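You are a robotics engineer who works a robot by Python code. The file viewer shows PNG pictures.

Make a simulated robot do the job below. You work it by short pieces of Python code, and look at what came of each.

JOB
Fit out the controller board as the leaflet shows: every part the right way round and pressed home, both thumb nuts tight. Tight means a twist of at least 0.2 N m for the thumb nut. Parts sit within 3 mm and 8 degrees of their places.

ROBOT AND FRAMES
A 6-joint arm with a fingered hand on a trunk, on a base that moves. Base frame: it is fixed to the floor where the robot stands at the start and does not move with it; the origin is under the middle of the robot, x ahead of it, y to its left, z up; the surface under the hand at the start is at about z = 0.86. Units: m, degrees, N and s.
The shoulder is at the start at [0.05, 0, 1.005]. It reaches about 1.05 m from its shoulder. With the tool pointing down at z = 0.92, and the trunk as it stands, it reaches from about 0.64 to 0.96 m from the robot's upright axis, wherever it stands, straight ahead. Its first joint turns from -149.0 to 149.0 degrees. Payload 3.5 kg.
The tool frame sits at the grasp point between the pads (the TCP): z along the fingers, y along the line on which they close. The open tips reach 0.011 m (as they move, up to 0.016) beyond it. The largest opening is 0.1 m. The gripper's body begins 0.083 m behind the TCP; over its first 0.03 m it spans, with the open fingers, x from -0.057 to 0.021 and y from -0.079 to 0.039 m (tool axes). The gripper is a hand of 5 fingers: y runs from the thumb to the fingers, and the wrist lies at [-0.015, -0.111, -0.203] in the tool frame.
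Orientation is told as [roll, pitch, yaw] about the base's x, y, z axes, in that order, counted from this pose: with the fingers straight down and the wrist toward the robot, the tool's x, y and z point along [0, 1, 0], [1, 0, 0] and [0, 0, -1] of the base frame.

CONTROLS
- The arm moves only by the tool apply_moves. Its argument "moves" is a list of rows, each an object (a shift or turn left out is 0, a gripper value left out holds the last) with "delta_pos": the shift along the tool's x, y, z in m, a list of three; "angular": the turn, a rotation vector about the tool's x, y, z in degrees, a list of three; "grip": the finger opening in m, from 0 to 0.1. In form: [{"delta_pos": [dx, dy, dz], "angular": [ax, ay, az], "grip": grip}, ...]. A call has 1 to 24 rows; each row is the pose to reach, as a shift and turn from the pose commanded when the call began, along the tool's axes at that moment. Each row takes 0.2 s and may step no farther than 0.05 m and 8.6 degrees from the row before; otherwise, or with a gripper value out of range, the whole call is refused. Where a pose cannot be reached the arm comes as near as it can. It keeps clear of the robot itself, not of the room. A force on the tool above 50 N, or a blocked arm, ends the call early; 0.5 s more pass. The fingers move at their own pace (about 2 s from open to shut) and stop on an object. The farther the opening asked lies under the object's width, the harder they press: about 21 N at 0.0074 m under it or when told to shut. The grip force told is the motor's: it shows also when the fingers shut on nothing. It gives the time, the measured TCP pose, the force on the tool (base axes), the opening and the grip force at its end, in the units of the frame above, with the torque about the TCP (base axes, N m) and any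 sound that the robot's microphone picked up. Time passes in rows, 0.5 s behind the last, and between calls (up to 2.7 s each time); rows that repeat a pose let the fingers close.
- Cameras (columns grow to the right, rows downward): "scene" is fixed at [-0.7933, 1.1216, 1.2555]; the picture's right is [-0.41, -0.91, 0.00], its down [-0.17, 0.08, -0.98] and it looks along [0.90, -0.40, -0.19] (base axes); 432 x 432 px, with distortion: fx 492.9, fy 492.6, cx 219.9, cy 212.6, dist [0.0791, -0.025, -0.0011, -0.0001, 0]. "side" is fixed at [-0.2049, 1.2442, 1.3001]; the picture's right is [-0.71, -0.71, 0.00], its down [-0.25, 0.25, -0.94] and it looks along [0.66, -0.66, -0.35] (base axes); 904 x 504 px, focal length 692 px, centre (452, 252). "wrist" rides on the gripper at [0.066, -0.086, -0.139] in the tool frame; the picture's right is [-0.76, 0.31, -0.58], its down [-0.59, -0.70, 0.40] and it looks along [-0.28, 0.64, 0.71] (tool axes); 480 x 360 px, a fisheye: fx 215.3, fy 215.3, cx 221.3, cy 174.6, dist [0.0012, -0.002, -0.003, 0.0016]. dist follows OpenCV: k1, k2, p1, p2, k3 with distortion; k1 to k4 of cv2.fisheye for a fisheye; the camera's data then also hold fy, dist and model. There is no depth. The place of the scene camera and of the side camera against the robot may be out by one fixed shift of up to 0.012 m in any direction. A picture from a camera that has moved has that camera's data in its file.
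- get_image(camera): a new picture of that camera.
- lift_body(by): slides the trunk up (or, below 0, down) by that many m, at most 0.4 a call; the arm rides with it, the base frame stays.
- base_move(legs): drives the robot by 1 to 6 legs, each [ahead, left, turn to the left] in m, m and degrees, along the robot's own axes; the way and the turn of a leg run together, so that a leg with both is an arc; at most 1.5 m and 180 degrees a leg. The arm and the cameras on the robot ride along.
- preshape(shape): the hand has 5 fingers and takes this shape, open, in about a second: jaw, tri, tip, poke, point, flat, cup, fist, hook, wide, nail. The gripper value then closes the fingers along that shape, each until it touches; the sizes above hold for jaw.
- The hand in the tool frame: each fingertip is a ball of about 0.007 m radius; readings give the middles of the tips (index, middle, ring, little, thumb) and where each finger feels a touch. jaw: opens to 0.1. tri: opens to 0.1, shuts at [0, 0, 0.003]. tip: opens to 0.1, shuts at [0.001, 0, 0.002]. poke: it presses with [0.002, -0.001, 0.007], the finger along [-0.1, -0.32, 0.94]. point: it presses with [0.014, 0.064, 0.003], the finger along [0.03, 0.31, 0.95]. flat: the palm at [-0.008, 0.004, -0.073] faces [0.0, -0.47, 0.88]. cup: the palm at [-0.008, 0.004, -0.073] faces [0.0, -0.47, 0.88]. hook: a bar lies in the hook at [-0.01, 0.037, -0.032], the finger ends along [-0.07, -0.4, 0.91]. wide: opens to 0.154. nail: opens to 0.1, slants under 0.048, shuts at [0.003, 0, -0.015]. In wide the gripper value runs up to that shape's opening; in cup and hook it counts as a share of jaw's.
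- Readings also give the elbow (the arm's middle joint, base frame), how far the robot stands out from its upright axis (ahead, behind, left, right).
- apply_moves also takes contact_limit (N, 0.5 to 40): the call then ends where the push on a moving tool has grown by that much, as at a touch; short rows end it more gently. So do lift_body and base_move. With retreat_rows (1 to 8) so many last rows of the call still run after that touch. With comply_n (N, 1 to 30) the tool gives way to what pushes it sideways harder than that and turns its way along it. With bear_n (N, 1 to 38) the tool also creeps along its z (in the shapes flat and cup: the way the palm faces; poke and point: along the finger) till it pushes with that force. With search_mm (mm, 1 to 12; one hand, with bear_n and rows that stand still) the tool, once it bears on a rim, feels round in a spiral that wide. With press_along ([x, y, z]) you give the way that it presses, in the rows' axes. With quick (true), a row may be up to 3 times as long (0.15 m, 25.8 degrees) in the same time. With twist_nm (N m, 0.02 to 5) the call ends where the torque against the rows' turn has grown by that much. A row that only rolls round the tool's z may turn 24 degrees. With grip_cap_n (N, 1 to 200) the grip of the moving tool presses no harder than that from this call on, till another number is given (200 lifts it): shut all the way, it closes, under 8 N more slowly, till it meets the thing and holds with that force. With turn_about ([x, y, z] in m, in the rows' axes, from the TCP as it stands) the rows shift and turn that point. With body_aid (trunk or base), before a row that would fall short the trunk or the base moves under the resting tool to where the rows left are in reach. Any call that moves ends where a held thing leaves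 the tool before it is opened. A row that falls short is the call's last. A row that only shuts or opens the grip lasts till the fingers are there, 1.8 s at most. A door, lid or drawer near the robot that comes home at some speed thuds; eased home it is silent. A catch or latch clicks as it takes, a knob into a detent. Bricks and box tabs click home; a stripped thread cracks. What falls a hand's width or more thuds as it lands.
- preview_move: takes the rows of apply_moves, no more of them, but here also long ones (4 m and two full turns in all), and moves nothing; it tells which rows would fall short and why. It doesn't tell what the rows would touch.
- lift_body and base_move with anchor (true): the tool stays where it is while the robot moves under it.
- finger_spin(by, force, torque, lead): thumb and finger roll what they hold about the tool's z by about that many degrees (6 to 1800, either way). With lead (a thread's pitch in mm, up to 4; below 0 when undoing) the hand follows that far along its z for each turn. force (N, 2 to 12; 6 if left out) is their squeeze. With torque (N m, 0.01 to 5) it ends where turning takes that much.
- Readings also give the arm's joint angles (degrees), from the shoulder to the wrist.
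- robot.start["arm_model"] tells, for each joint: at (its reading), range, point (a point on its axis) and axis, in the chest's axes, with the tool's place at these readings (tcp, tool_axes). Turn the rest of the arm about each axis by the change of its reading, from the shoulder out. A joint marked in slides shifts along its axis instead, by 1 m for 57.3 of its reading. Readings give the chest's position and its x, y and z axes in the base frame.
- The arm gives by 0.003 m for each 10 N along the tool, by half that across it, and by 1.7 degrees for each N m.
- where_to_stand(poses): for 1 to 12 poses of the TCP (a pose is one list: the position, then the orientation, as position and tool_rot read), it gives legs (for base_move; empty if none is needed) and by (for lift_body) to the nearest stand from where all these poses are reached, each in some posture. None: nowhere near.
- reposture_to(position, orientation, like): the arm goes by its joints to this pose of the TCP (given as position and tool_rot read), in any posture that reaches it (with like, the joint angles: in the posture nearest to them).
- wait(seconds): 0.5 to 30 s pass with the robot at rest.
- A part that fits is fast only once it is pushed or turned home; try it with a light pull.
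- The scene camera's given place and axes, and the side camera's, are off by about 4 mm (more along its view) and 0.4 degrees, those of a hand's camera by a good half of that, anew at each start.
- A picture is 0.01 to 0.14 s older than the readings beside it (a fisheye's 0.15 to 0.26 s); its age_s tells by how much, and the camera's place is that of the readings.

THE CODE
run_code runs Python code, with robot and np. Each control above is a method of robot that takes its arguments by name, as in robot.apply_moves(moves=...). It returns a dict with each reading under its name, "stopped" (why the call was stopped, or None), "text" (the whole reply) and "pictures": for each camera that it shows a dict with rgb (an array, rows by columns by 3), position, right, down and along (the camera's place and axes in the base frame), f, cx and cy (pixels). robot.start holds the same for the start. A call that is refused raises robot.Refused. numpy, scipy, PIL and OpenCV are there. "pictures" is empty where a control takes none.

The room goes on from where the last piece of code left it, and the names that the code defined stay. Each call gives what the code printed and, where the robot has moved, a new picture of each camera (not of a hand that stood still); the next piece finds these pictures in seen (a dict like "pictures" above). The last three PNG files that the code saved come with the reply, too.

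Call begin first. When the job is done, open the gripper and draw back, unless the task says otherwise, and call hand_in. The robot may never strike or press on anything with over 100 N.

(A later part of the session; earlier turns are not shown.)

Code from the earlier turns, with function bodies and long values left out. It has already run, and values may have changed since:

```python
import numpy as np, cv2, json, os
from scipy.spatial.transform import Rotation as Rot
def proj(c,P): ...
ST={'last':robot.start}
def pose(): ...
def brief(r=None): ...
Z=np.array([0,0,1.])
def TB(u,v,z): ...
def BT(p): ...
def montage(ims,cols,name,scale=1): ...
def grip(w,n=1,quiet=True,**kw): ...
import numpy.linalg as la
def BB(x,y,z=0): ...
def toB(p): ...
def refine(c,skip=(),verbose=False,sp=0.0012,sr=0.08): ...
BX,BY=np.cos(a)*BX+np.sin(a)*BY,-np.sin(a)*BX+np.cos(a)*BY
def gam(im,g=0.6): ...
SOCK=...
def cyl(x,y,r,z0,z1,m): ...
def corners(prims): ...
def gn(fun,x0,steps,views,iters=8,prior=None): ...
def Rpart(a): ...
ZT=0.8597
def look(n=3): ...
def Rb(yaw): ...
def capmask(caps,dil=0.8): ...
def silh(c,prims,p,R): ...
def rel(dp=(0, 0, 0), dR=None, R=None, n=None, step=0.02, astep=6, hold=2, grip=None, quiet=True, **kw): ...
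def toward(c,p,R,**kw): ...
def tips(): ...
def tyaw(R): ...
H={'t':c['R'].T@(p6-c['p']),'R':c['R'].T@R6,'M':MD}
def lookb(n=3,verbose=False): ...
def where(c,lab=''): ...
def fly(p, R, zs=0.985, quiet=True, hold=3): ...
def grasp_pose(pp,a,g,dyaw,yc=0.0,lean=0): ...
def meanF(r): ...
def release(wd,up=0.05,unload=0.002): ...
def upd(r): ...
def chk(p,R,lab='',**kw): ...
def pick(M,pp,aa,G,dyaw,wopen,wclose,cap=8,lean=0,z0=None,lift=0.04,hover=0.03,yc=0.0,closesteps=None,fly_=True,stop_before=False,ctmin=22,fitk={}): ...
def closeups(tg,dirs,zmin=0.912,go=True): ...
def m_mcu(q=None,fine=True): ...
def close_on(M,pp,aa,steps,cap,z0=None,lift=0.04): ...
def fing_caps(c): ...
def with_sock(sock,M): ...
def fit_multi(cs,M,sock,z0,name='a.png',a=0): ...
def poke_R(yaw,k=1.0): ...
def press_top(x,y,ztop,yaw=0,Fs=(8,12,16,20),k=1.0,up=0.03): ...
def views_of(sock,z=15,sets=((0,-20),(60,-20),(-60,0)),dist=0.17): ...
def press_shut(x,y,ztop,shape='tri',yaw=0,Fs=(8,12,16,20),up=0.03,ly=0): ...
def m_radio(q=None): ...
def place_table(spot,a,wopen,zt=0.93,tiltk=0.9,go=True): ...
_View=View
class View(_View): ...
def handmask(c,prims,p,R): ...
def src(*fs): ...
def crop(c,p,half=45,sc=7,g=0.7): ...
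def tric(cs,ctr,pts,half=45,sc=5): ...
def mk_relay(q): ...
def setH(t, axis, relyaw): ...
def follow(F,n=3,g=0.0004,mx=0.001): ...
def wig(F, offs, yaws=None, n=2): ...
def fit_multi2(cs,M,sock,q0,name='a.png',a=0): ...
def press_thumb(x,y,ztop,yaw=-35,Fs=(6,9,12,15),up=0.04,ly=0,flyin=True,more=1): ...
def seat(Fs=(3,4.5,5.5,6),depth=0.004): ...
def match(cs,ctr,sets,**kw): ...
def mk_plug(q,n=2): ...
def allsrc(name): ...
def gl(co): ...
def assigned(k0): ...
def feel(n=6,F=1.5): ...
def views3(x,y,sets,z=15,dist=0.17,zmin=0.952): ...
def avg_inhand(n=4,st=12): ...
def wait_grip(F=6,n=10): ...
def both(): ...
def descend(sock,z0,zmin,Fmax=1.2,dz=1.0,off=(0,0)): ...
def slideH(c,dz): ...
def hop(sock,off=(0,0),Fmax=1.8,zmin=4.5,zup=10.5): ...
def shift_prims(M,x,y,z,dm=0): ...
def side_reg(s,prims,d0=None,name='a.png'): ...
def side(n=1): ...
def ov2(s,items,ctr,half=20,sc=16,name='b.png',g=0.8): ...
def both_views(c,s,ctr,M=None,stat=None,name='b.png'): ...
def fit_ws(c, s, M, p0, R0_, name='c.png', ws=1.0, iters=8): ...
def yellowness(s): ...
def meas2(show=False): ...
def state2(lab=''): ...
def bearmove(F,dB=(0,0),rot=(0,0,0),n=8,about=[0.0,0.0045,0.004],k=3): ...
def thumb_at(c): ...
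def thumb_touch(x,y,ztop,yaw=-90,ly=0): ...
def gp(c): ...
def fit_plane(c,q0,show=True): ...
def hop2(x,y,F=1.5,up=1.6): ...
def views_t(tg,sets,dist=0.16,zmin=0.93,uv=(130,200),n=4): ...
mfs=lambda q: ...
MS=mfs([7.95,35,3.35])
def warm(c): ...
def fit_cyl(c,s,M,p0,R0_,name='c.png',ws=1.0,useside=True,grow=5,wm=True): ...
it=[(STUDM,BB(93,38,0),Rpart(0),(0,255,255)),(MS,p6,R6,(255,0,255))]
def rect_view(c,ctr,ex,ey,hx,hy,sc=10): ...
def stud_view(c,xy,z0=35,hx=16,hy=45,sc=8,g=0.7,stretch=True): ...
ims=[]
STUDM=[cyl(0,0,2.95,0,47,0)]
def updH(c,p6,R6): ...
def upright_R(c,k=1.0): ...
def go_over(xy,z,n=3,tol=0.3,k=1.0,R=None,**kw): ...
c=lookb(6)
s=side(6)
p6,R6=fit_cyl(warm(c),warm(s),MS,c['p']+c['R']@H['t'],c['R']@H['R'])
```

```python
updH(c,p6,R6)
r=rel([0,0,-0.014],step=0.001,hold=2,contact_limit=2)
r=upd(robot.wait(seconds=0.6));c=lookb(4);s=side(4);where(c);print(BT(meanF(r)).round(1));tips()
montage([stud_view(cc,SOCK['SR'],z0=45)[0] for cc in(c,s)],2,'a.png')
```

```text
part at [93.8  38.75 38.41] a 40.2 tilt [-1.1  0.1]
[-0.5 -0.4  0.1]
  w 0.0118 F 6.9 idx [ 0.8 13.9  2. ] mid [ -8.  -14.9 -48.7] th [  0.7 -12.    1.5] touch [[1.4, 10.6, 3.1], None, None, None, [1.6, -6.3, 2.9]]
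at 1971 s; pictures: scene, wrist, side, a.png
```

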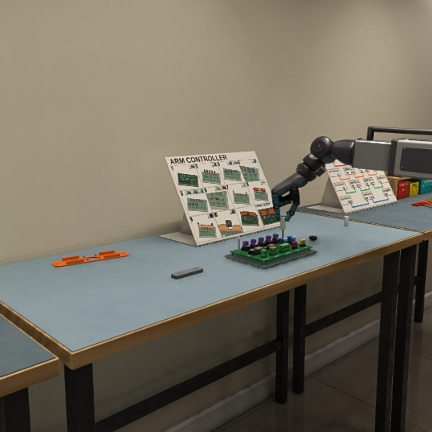

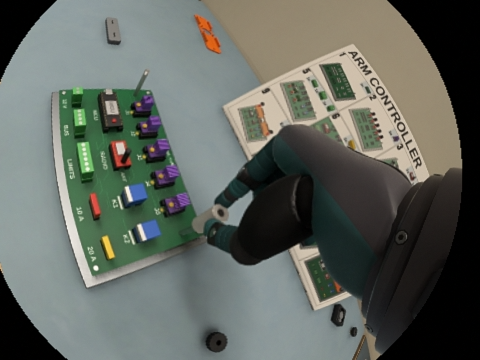

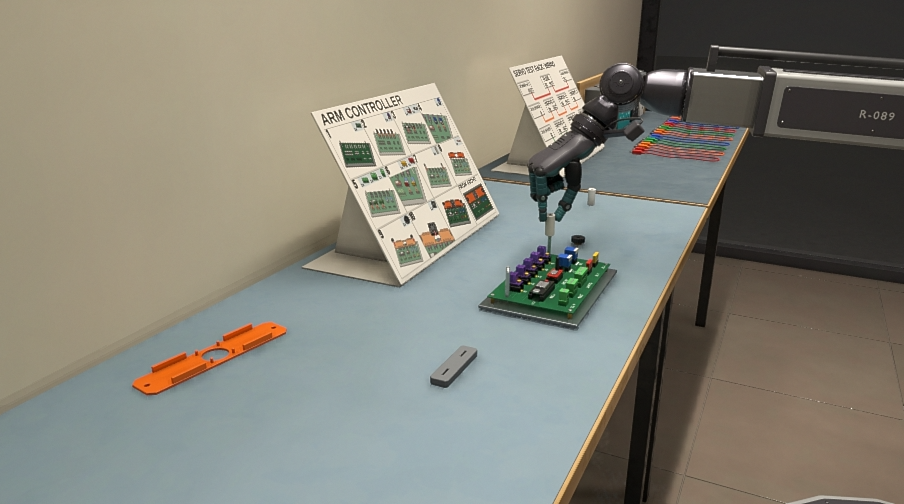

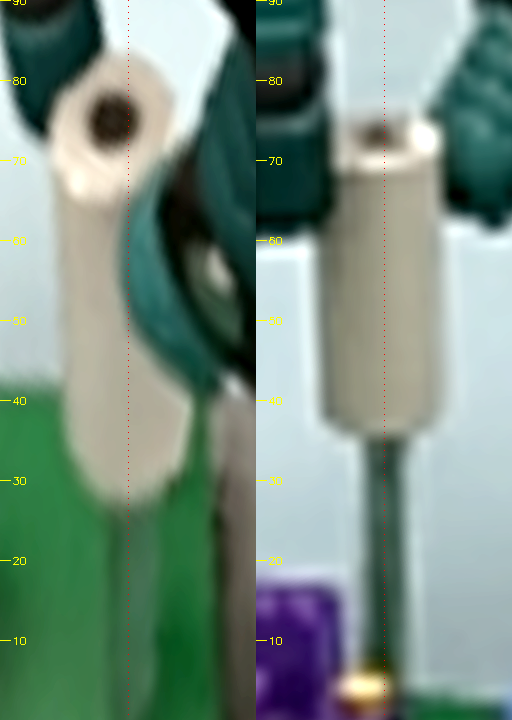

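```python
def top_of(c,h=35): return toB(c['p']+c['R']@(H['t']+H['R'][:,2]*h/1000))
def slide_down(xy,h=35,zs=(28,16,6,-2.5)):
    for zt in zs:
        c=lookb();t=top_of(c,h)
        rel(BB(*xy,t[2])-BB(*t),hold=1)
        r=rel([0,0,(zt+h-t[2])/1000],step=0.0015 if zt>0 else 0.001,hold=2,contact_limit=2.5)
        c=lookb();print(zt,'top',top_of(c,h).round(1),BT(meanF(r)).round(1))
        if r['stopped']: break
    return c
c=slide_down(SOCK['SR']);s=side(4);tips()
montage([stud_view(cc,SOCK['SR'],z0=25)[0] for cc in(c,s)],2,'a.png')
```

```text
28 top [93.9 37.7 62.8] [ 0.3 -0.3  0.5]
16 top [94.5 38.3 50.9] [-0.6 -0.7 -0.4]
6 top [94.6 38.2 41.3] [-0.2 -0.8  0.4]
time_s=1982.2 position=[0.4544, 0.3458, 0.913] tool_rot=[-0.3, -1.2, 59.0] wrist_force=[-0.3, -1.3, 1.1] ft_torque=[0.0, 0.01, 0.0] width=0.0105 grasp_force=6.7 joint angles=[-11.1, 88.9, 0.0, 4.6, 21.7, -56.7, -37.4] STOPPED:stopped in row 10: the force on the tool changed by as much as was asked; the commanded pose now lies on the row's line, as far along as the tool got | touch: [[0.0013, 0.0104, 0.0031], -, -, -, [0.0008, -0.0068, 0.0034]] | joints allow a turn about the tool's z of: [150.0, -110.0] | stopped in row 10: the force on the tool changed by as much as was asked; the commanded pose now lies on the row's line, as far along as the tool got
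-2.5 top [94.3 38.  34.5] [-0.7 -1.1  1.1]
  w 0.0105 F 6.7 idx [ 0.8 13.9  2. ] mid [ -8.  -14.9 -48.7] th [ -0.3 -11.7   3. ] touch [[1.3, 10.4, 3.1], None, None, None, [0.8, -6.8, 3.4]]
at 1982 s; pictures: scene, wrist, side, a.png
```

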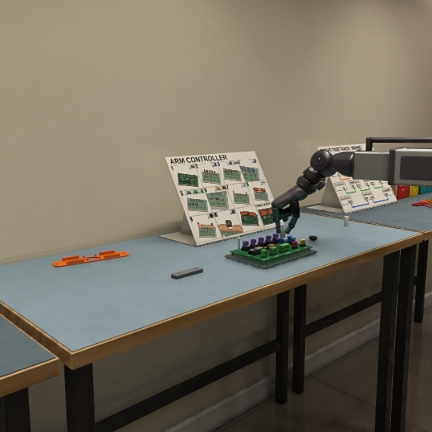

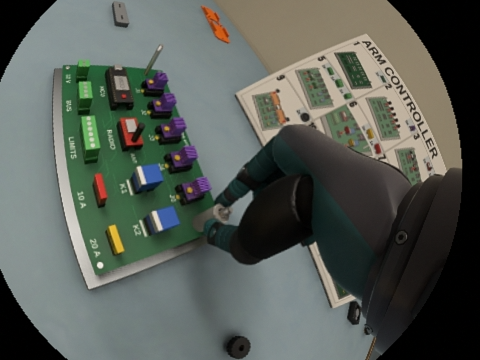

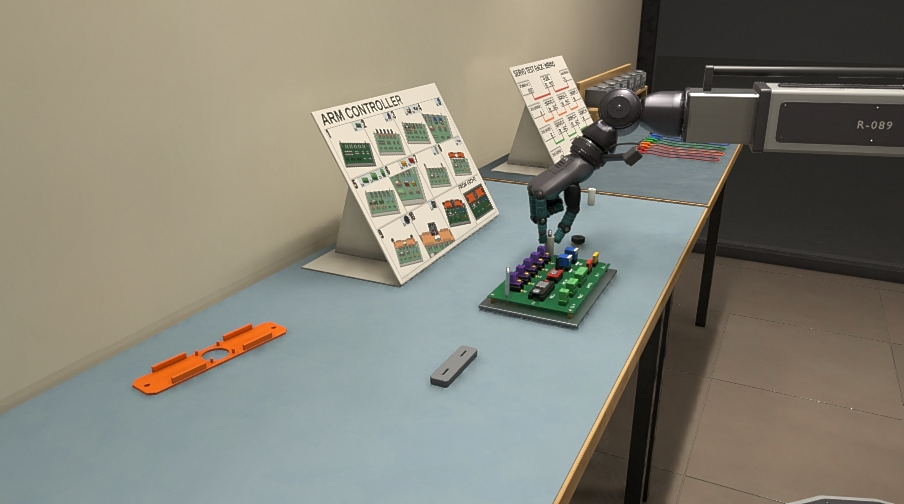

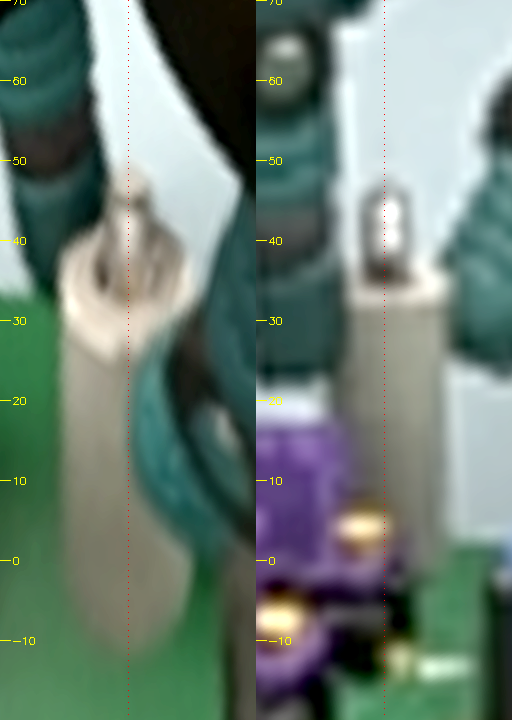

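```python
r=bearmove(4,n=8,about=[0,0,0]);c=lookb();print(top_of(c).round(1),BT(meanF(r)).round(1))
release(0.024,up=0.06,unload=0.0015)
c=lookb(4);s=side(4)
montage([stud_view(cc,SOCK['SR'],z0=25)[0] for cc in(c,s)],2,'a.png')
tg=TB(0.59,-0.21,ZT+0.02)
cs=views_t(tg,((30,-15),(-40,0)),dist=0.18,zmin=0.95)
montage([crop(c,tg,60,4,0.7) for c in cs],3,'b.png')
```

```text
[94.3 37.9 33.8] [ 0.  -1.2  3.3]
  w 0.0228 F 0.0 idx [ 0.4 18.8  4.2] mid [ -8.2 -12.6 -32.8] th [  0.  -20.1   3.2] touch None
at 1999 s; pictures: scene, wrist, side, a.png, b.png
```

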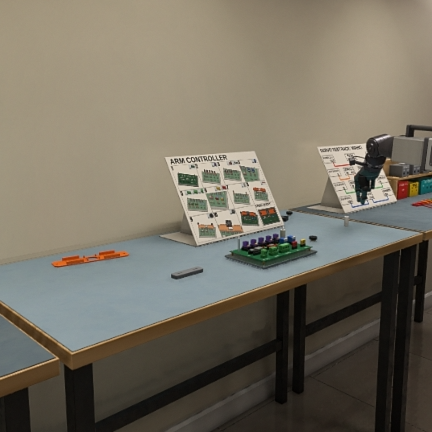

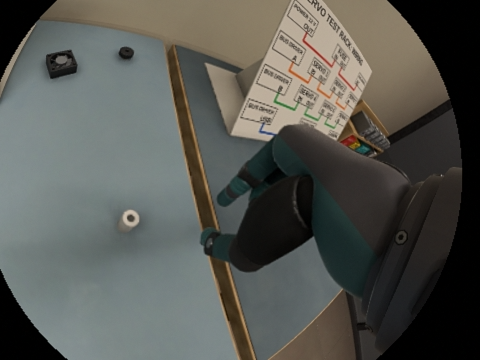

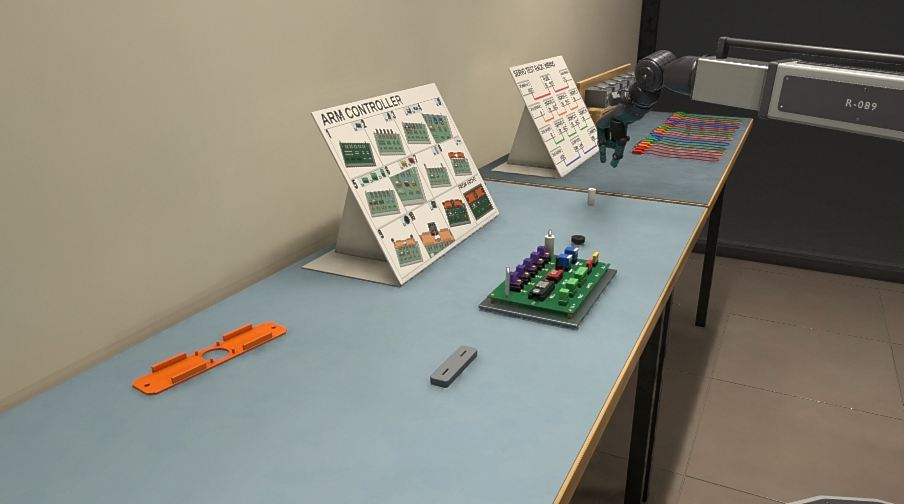

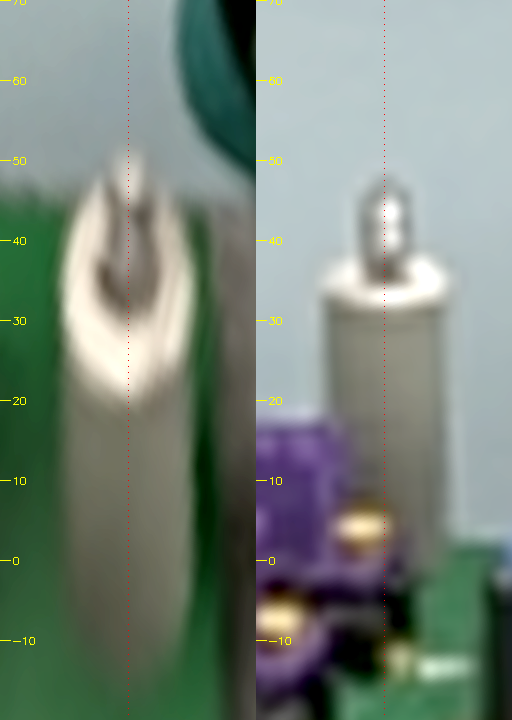

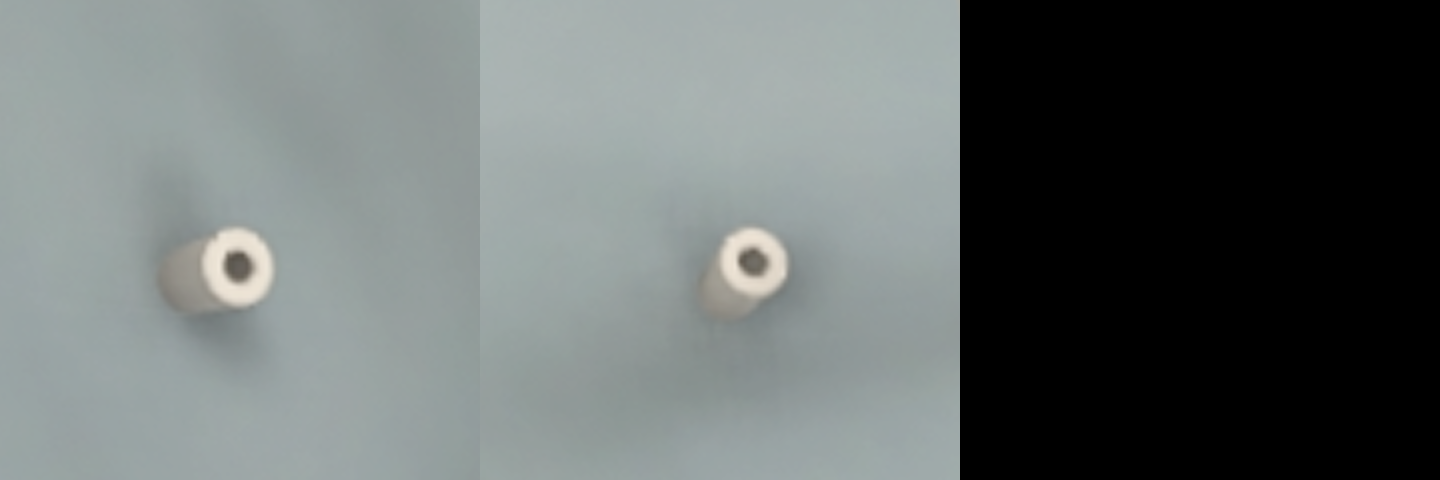

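```python
ps,e=tric(cs,tg,[(238,266),(752-480,261)],half=60,sc=4);print(BT(ps),e,(ps[2]-ZT)*1000)
pS=np.r_[ps[:2],ZT]
pg,Rg=grasp_pose(pS,0,(0,0,31),10);chk(pg,Rg,'pick')
pp,aa=pick(MS,pS,0,(0,0,31),10,0.032,0.008,hover=0.03,stop_before=True,ctmin=10,fitk={'round':True})
c=look(4);s=side(4)
montage([crop(c,pp+0.025*Z,45,6),crop(s,pp+0.025*Z,30,9)],2,'b.png');tips()
```

```text
[ 0.5816 -0.2143  0.8924] 0.20225946150997595 32.685737826531614
pick tcp [ 0.582 -0.215  0.894] yaw 10 q [ 23.  87.   0.   8.  23. -58. -42.] margin 49 {'leaf': 0.203, 'wall': 0.324, 'stud': 0.3385} camgap 0.107
 hover 0 [ 0.5803 -0.2148  0.8597] 1.8 contrast 40
 hover 1 [ 0.5802 -0.2144  0.8597] 0.0 contrast 32
 hover 2 [ 0.5801 -0.2138  0.8597] 49.0 contrast 35
  err [-1.   0.8  1. ] -0.0
 hover 3 [ 0.5805 -0.2143  0.8597] 0.0 contrast 33
  err [-0.3 -0.3  0.3] 0.0
  w 0.0322 F 0.1 idx [ 0.6 23.2  3.9] mid [ -8.2 -12.6 -32.8] th [  0.3 -24.1   3.1] touch None
at 2008 s; pictures: scene, wrist, side, a.png, b.png
```

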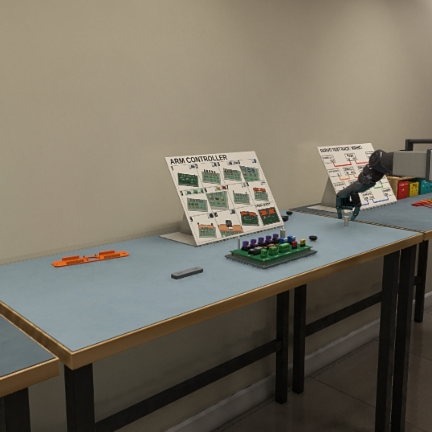

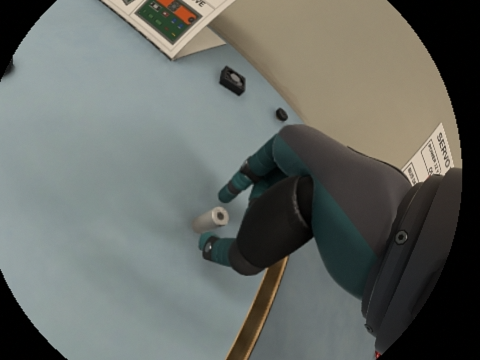

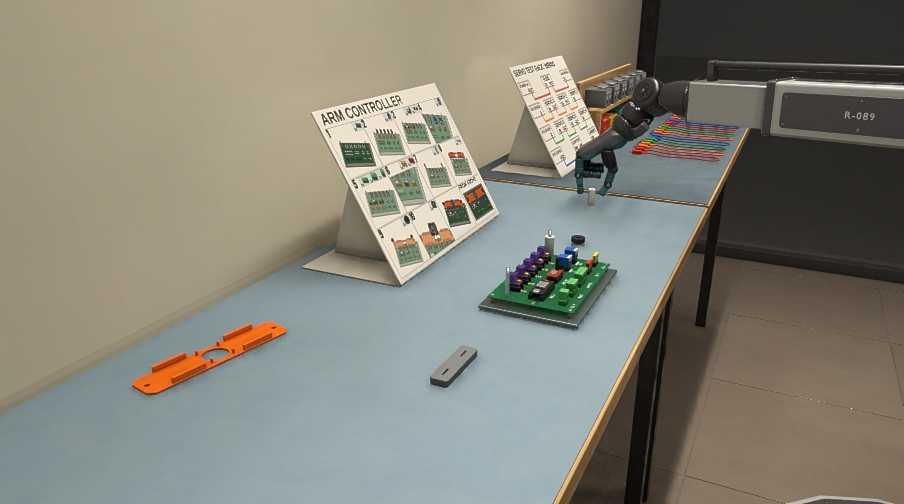

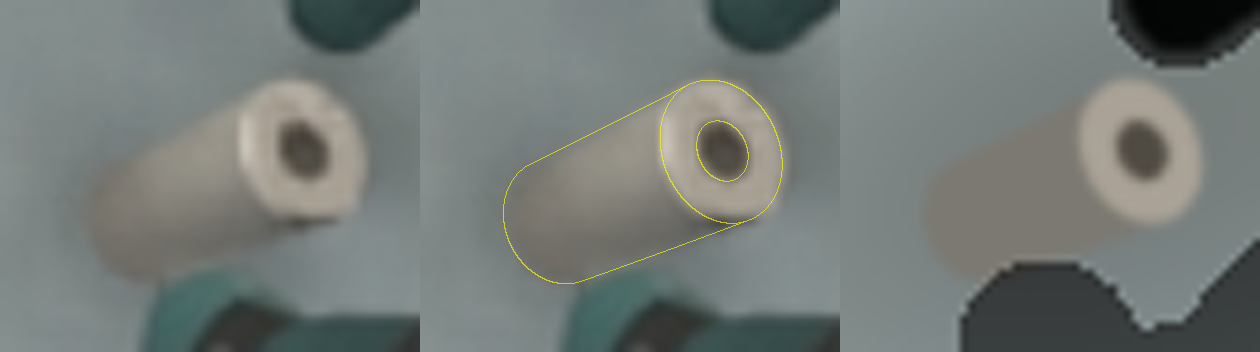

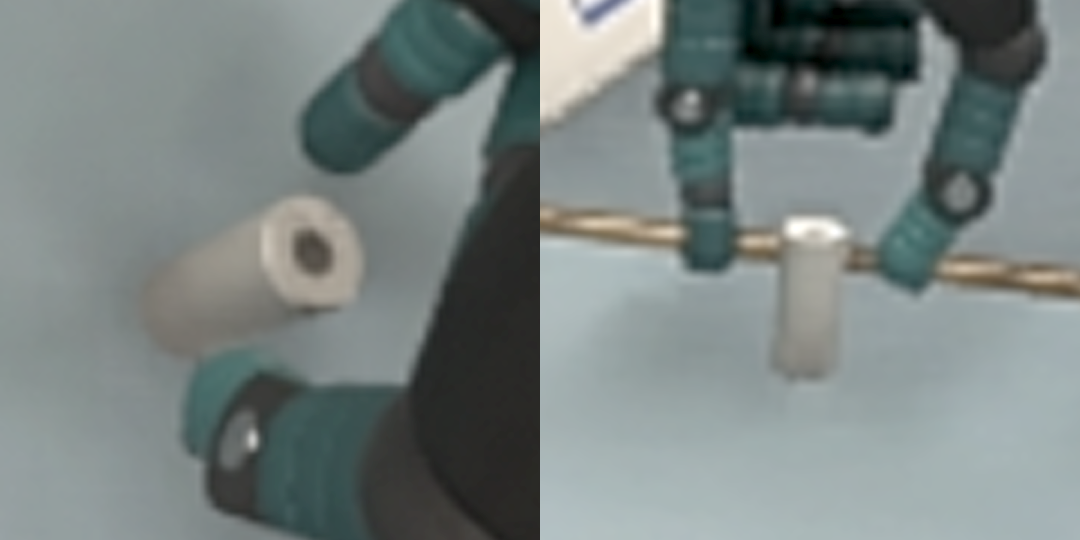

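```python
for wd in (0.021,0.016,0.008):
    grip(wd,2,grip_cap_n=7)
upd(robot.wait(seconds=0.8));tips()
assert ST['last']['grasp_force']>4 and ST['last']['touch'][0] is not None and ST['last']['touch'][4] is not None
rel([0,0,0.012],step=0.004,hold=0);rel([0,0,0.03],step=0.012,hold=3);tips()
setH([0.8,0.8,34.2],[0,0],0)
Rs=Rb(25);chk(BB(-94,38,95),Rs)
fly(BB(-94,38,48+14)-Rs@H['t'],Rs,zs=1.0)
c=lookb(6);s=side(6);tips()
p6,R6=fit_cyl(warm(c),warm(s),MS,c['p']+c['R']@H['t'],c['R']@H['R'])
montage([stud_view(cc,SOCK['SL'],z0=55)[0] for cc in(c,s)],2,'a.png')
```

```text
w 0.0102 F 5.8 idx [ 1.2 12.3  2.7] mid [ -8.4 -15.5 -49.5] th [  0.2 -14.    3. ] touch [[1.0, 7.0, 2.8], None, None, None, [1.0, -9.1, 3.5]]
  w 0.0102 F 6.5 idx [ 1.2 12.3  2.7] mid [ -8.4 -15.5 -49.5] th [  1.1 -14.4   3. ] touch [[0.9, 7.4, 3.3], None, None, None, [0.7, -8.9, 2.7]]
 tcp [0.542 0.372 0.975] yaw 25 q [-31.  95.   0.   8.  -4. -58.   6.] margin 43 {'leaf': 0.19, 'wall': 0.356, 'stud': 0.0372} camgap 0.11
  w 0.0202 F 7.0 idx [ 1.6 13.1  3.1] mid [ -8.4 -15.5 -49.5] th [ -0.5 -12.8   2.6] touch [[0.8, 7.9, 3.3], None, None, None, [0.5, -8.3, 2.6]]
at [-94.59  36.6   61.37] tilt [0.4 3.4] tool [ 2.3 -0.4 33. ] rms 6.9 [0.11 0.05 0.12 0.19 0.29]
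at 2022 s; pictures: scene, wrist, side, c.png, a.png
```

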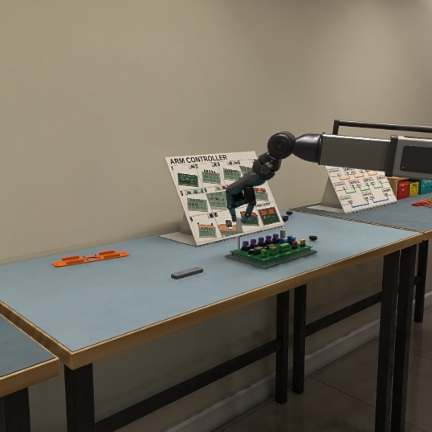

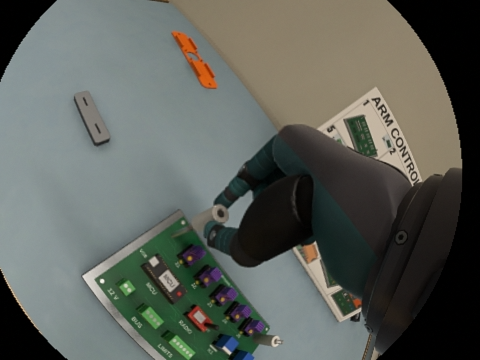

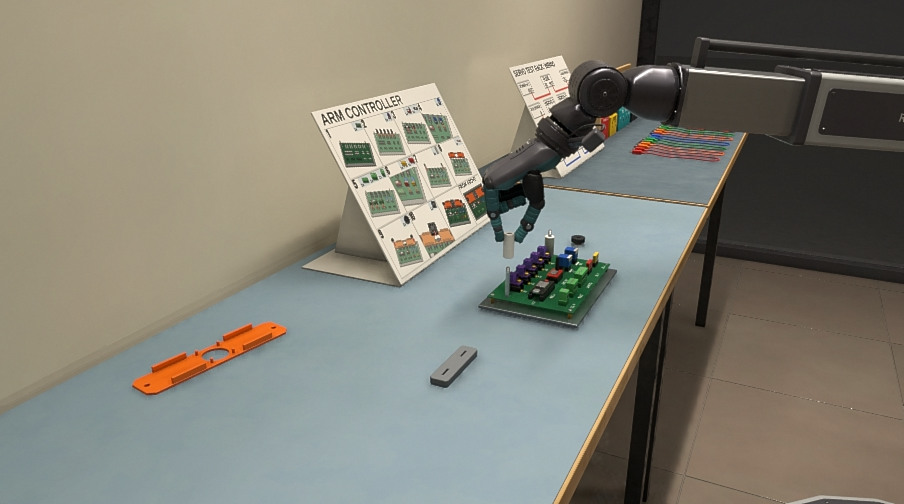

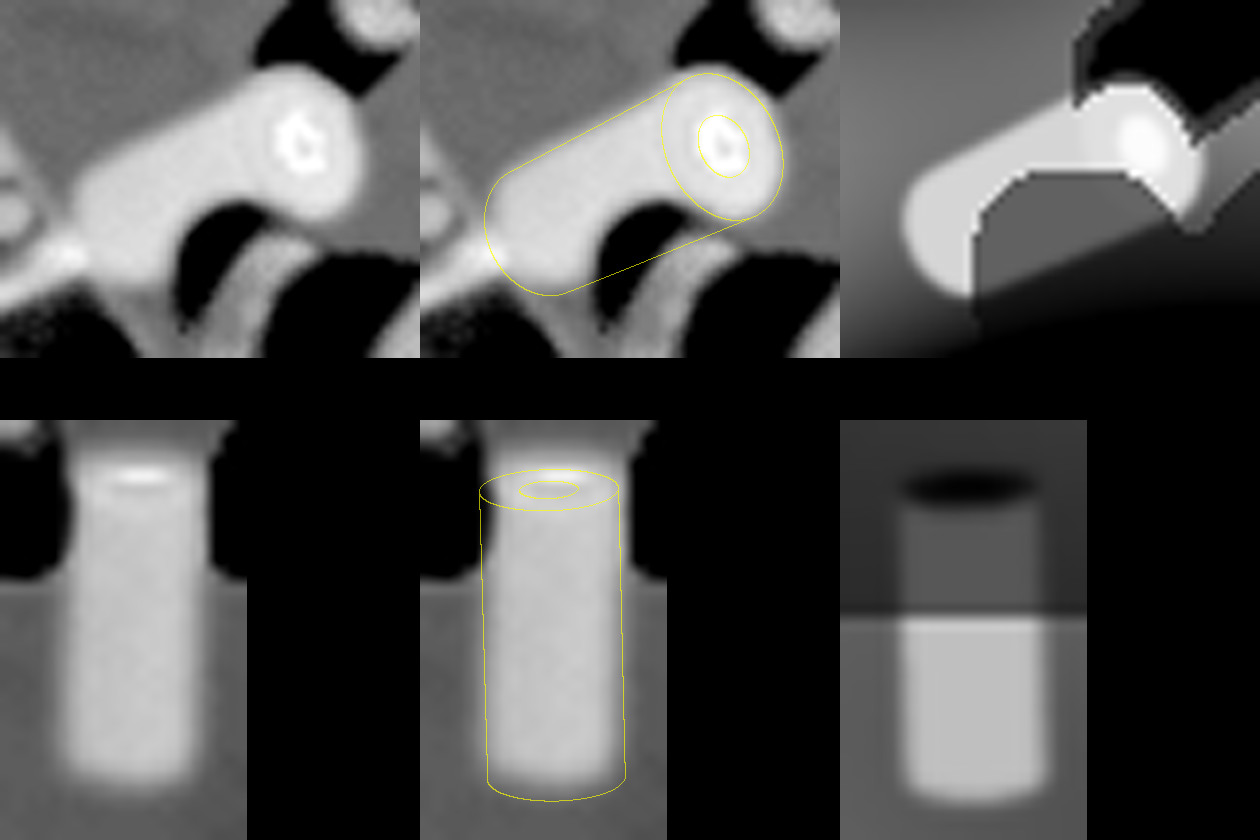

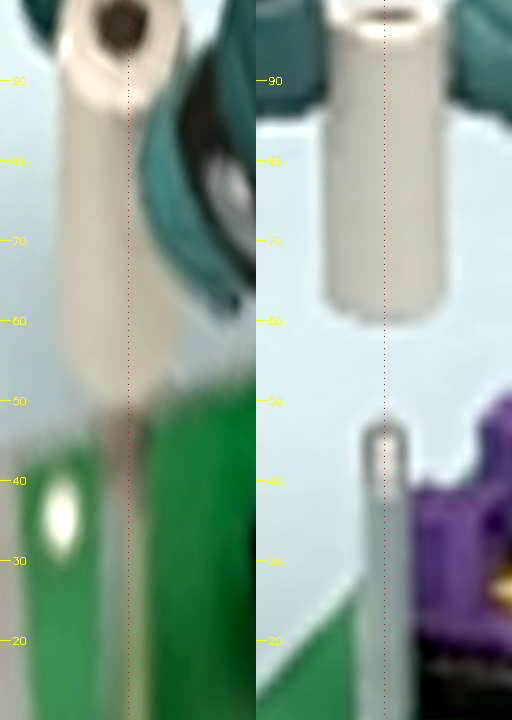

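```python
def solve_off(c,s,xy,dw,ds):
    ew=stud_view(c,xy)[1];es=stud_view(s,xy)[1];return la.solve(np.array([ew,es]),[dw,ds])
o=solve_off(c,s,SOCK['SL'],-0.7,0.2);print(o)
updH(c,BB(SOCK['SL'][0]+o[0],SOCK['SL'][1]+o[1],62.6),Rpart(0));print((H['t']*1000).round(1))
c=go_over(SOCK['SL'],52,k=0)
c=lookb(6);s=side(6)
montage([stud_view(cc,SOCK['SL'],z0=55)[0] for cc in(c,s)],2,'a.png')
```

```text
[-0.8343 -0.5396]
[ 2.1  0.3 31.7]
 part at [-94.12  37.81  51.83] a -0.0 tilt [-0.  -0.1]
at 2023 s; pictures: scene, wrist, side, a.png
```

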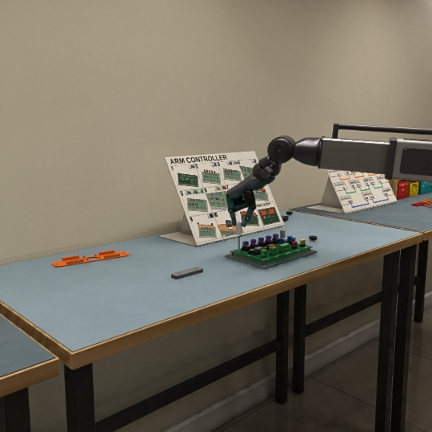

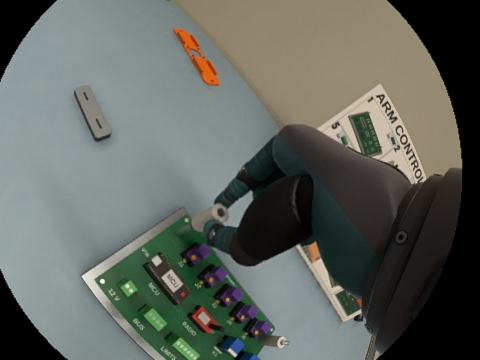

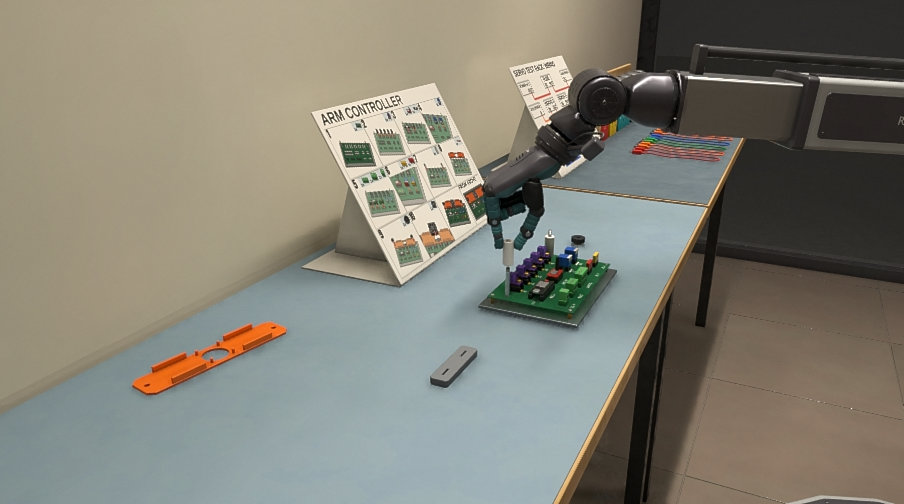

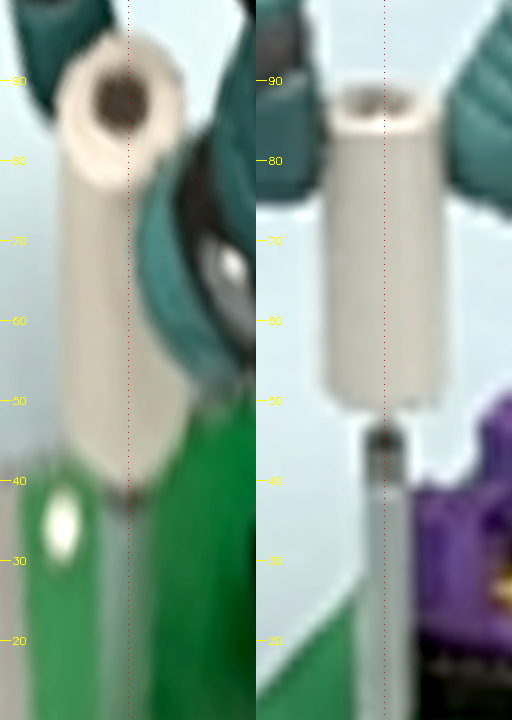

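```python
r=rel([0,0,-0.013],step=0.001,hold=2,contact_limit=2)
r2=upd(robot.wait(seconds=0.6));c=lookb(4);s=side(4);q=where(c);print(BT(meanF(r2)).round(1));tips()
montage([stud_view(cc,SOCK['SL'],z0=45)[0] for cc in(c,s)],2,'a.png')
```

```text
part at [-94.74  37.45  38.  ] a -0.1 tilt [-0.1  0. ]
[-0.3 -0.1  0. ]
  w 0.0141 F 7.0 idx [ 0.4 13.5  3.3] mid [ -8.4 -15.5 -49.5] th [  0.3 -13.2   3.5] touch [[0.4, 8.1, 2.0], None, None, None, [1.8, -6.8, 3.4]]
at 2027 s; pictures: scene, wrist, side, a.png
```

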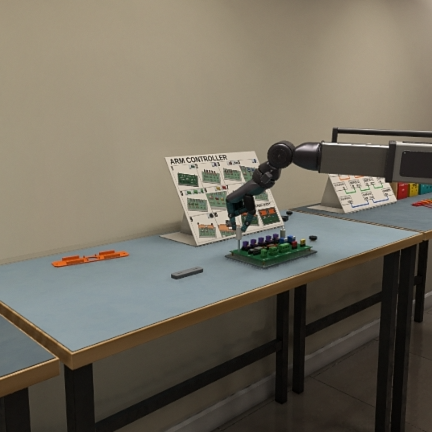

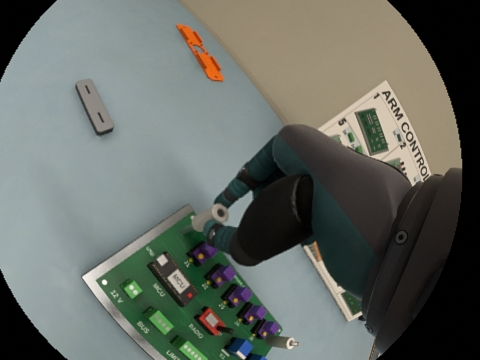

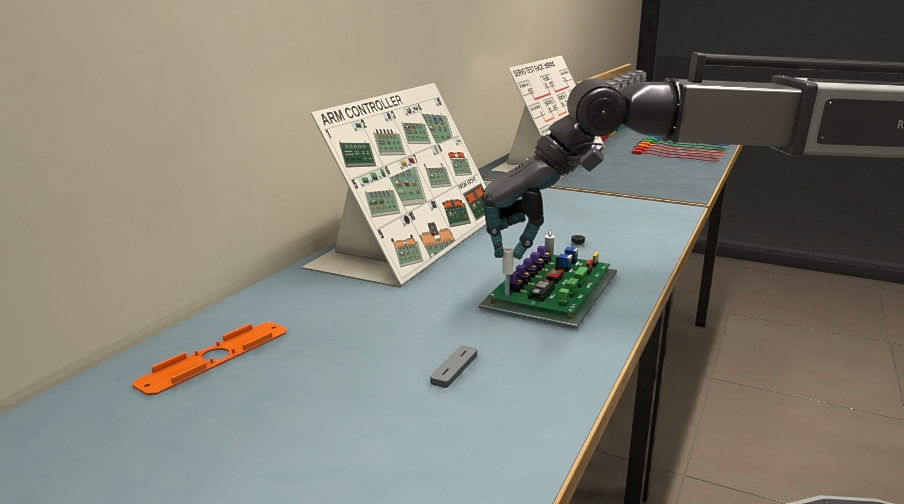

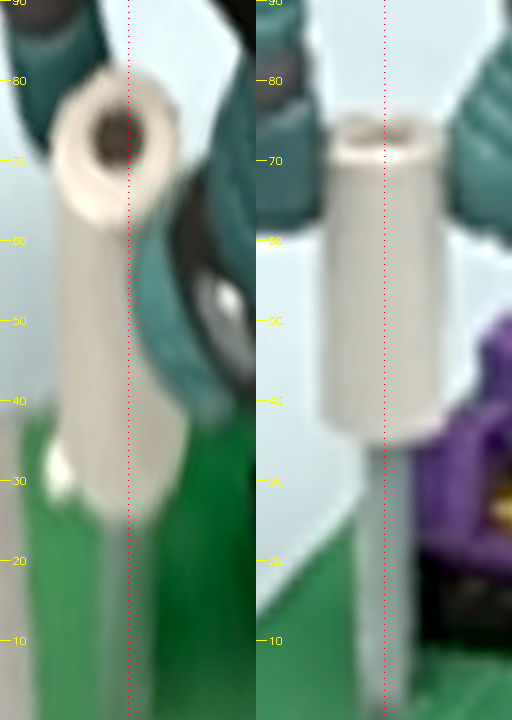

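```python
c=slide_down(SOCK['SL']);tips()
t=top_of(c)
if t[2]<37:
    r=bearmove(4,n=8,about=[0,0,0]);c=lookb();print(top_of(c).round(1),BT(meanF(r)).round(1))
    release(0.023,up=0.06,unload=0.0015)
c=lookb(4);s=side(4)
montage([stud_view(cc,SOCK['SL'],z0=25)[0] for cc in(c,s)]+[stud_view(s,SOCK['SR'],z0=25)[0]],3,'a.png')
```

```text
28 top [-93.4  37.7  63.8] [-0.   0.2 -0.2]
16 top [-94.1  38.4  50.4] [-0.8 -0.1 -0.2]
6 top [-93.5  37.3  41.3] [1.2 0.9 0.6]
time_s=2037.6 position=[0.3968, 0.5236, 0.9124] tool_rot=[0.0, -0.2, 43.8] wrist_force=[0.1, -0.3, 1.1] ft_torque=[0.02, 0.01, 0.02] width=0.0189 grasp_force=6.9 joint angles=[-30.9, 89.0, 0.0, 8.0, -3.1, -51.9, 5.5] STOPPED:stopped in row 9: the force on the tool changed by as much as was asked; the commanded pose now lies on the row's line, as far along as the tool got | touch: [[0.0019, 0.0088, 0.003], -, -, -, [0.0007, -0.0082, 0.0019]] | joints allow a turn about the tool's z of: [120.0, -130.0] | stopped in row 9: the force on the tool changed by as much as was asked; the commanded pose now lies on the row's line, as far along as the tool got
-2.5 top [-94.   38.5  34.6] [-0.  -0.3  1.1]
  w 0.0189 F 6.9 idx [ 0.6 12.9  2.8] mid [ -8.4 -15.5 -49.5] th [  0.6 -12.9   1.5] touch [[1.9, 8.8, 3.0], None, None, None, [0.7, -8.2, 1.9]]
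[-94.4  38.2  34.2] [-0.1 -0.1  3.1]
  w 0.0146 F 0.0 idx [ 0.7 15.3  2.4] mid [ -8.4 -15.5 -49.5] th [  0.3 -15.5   2.7] touch None
at 2050 s; pictures: scene, wrist, side, a.png
```

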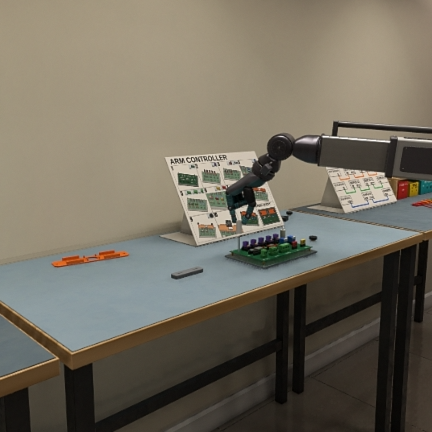

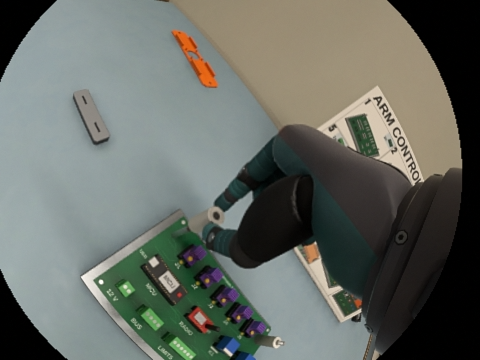

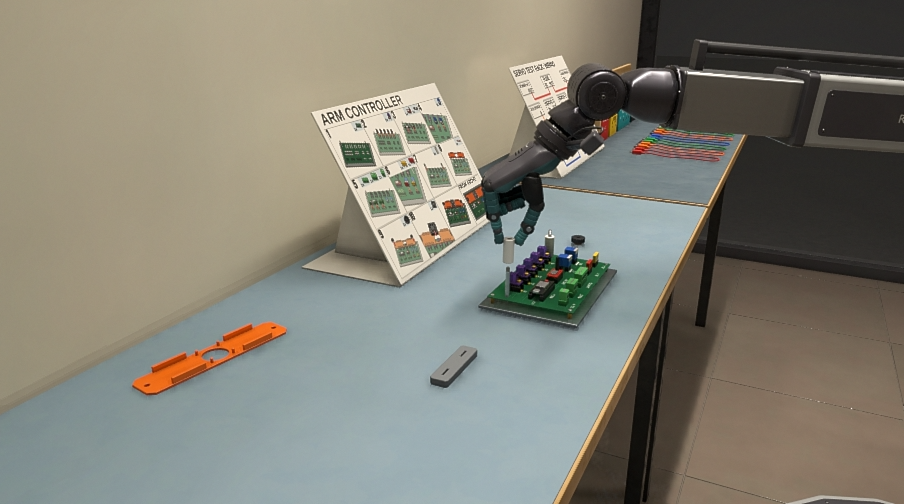

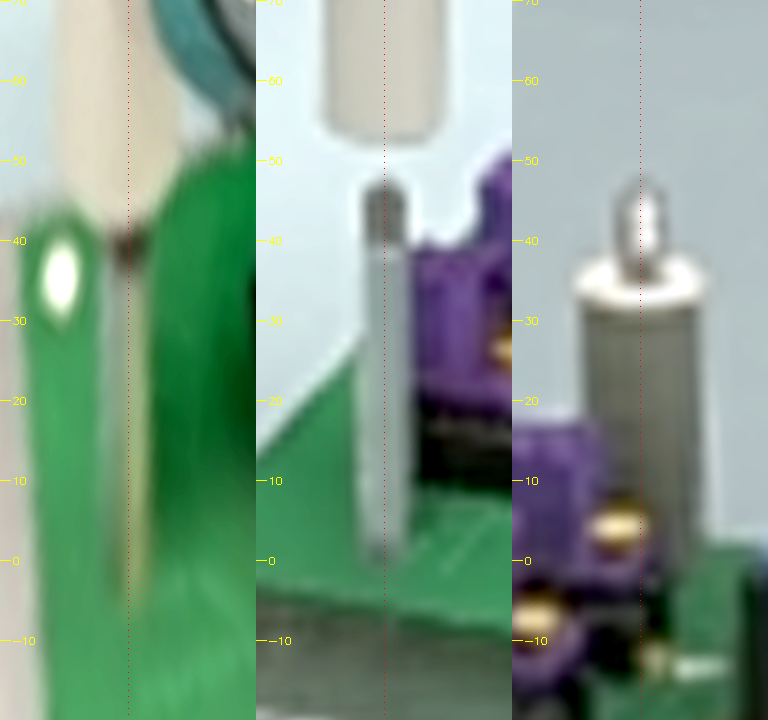

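```python
R=pose()[1];d0=(0.9*BX+0.5*BY)/1000
rows=[{'delta_pos':(R.T@(d0*min(1,k/2)-Z*0.0012*k)).tolist()} for k in range(1,19)];rows+=[rows[-1]]*2
r=upd(robot.apply_moves(moves=rows,contact_limit=2));brief(r)
c=lookb(3);s=side(3);tips()
montage([stud_view(cc,SOCK['SL'],z0=40)[0] for cc in(c,s)],2,'a.png')
```

```text
time_s=2055.0 position=[0.3967, 0.5233, 0.95] tool_rot=[0.0, -0.3, 43.8] wrist_force=[0.4, 0.4, -0.2] ft_torque=[0.01, -0.02, -0.01] width=0.0101 grasp_force=0.2 joint angles=[-30.8, 92.5, 0.0, 7.9, -2.9, -55.4, 5.1] | mean force: [0.25, -0.09, -0.2] | touch: [[0.0015, 0.0065, 0.0032], -, -, -, [0.001, -0.0099, 0.0023]] | joints allow a turn about the tool's z of: [120.0, -80.0]
  w 0.0101 F 0.2 idx [ 0.8 11.   3.2] mid [ -8.4 -15.5 -49.5] th [ -0.6 -15.3   3. ] touch [[1.5, 6.5, 3.2], None, None, None, [1.0, -9.9, 2.3]]
at 2055 s; pictures: scene, wrist, side, a.png
```

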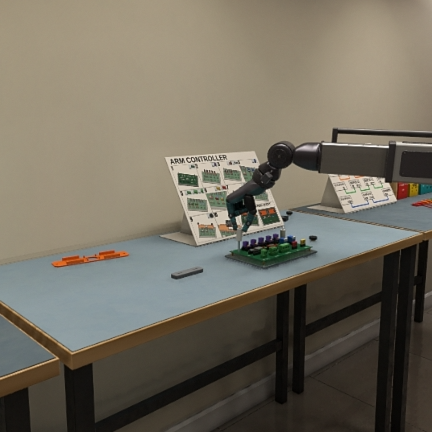

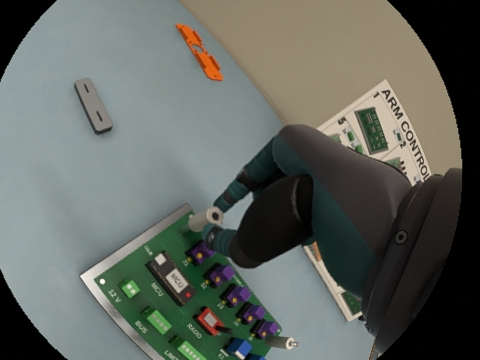

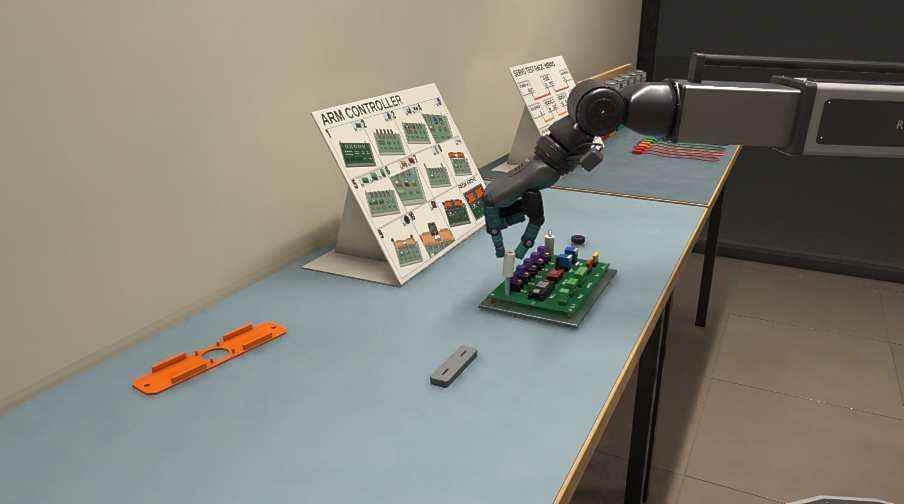

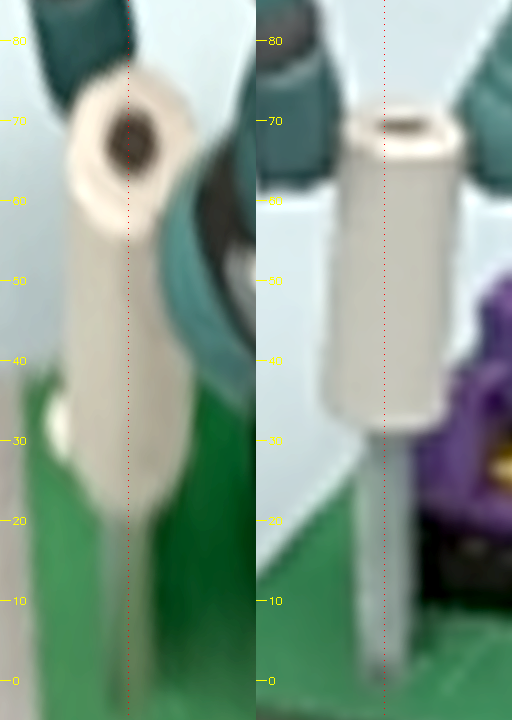

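```python
o=solve_off(c,s,SOCK['SL'],0.5,2.0);print(o)
updH(c,BB(SOCK['SL'][0]+o[0],SOCK['SL'][1]+o[1],34.3),Rpart(0));print((H['t']*1000).round(1))
c=slide_down(SOCK['SL'],zs=(22,10,1));tips()
s=side(3)
montage([stud_view(cc,SOCK['SL'],z0=25)[0] for cc in(c,s)],2,'b.png')
grip(0.032,3,grip_cap_n=200);upd(robot.wait(seconds=1.5));tips()
c=lookb(3);s=side(3)
montage([stud_view(cc,SOCK['SL'],z0=25,hx=30)[0] for cc in(c,s)],2,'a.png')
```

```text
[ 0.0758 -2.1168]
[ 4.1 -1.8 34.8]
22 top [-94.3  38.6  56.5] [-0.6 -0.3 -0.1]
10 top [-94.3  37.8  45.6] [-0.1 -0.1 -0.2]
1 top [-93.6  38.   36. ] [-0.2  0.   0.1]
  w 0.0106 F 0.1 idx [ 0.9 11.7  2.4] mid [ -8.4 -15.5 -49.5] th [ -1.  -14.9   2.6] touch [[3.1, 6.1, 2.9], None, None, None, [2.8, -9.0, 3.6]]
  w 0.0333 F 0.1 idx [ 0.2 23.5  3.7] mid [ -8.8 -11.9 -32.2] th [ -0.8 -25.2   2.8] touch None
at 2068 s; pictures: scene, wrist, side, b.png, a.png
```

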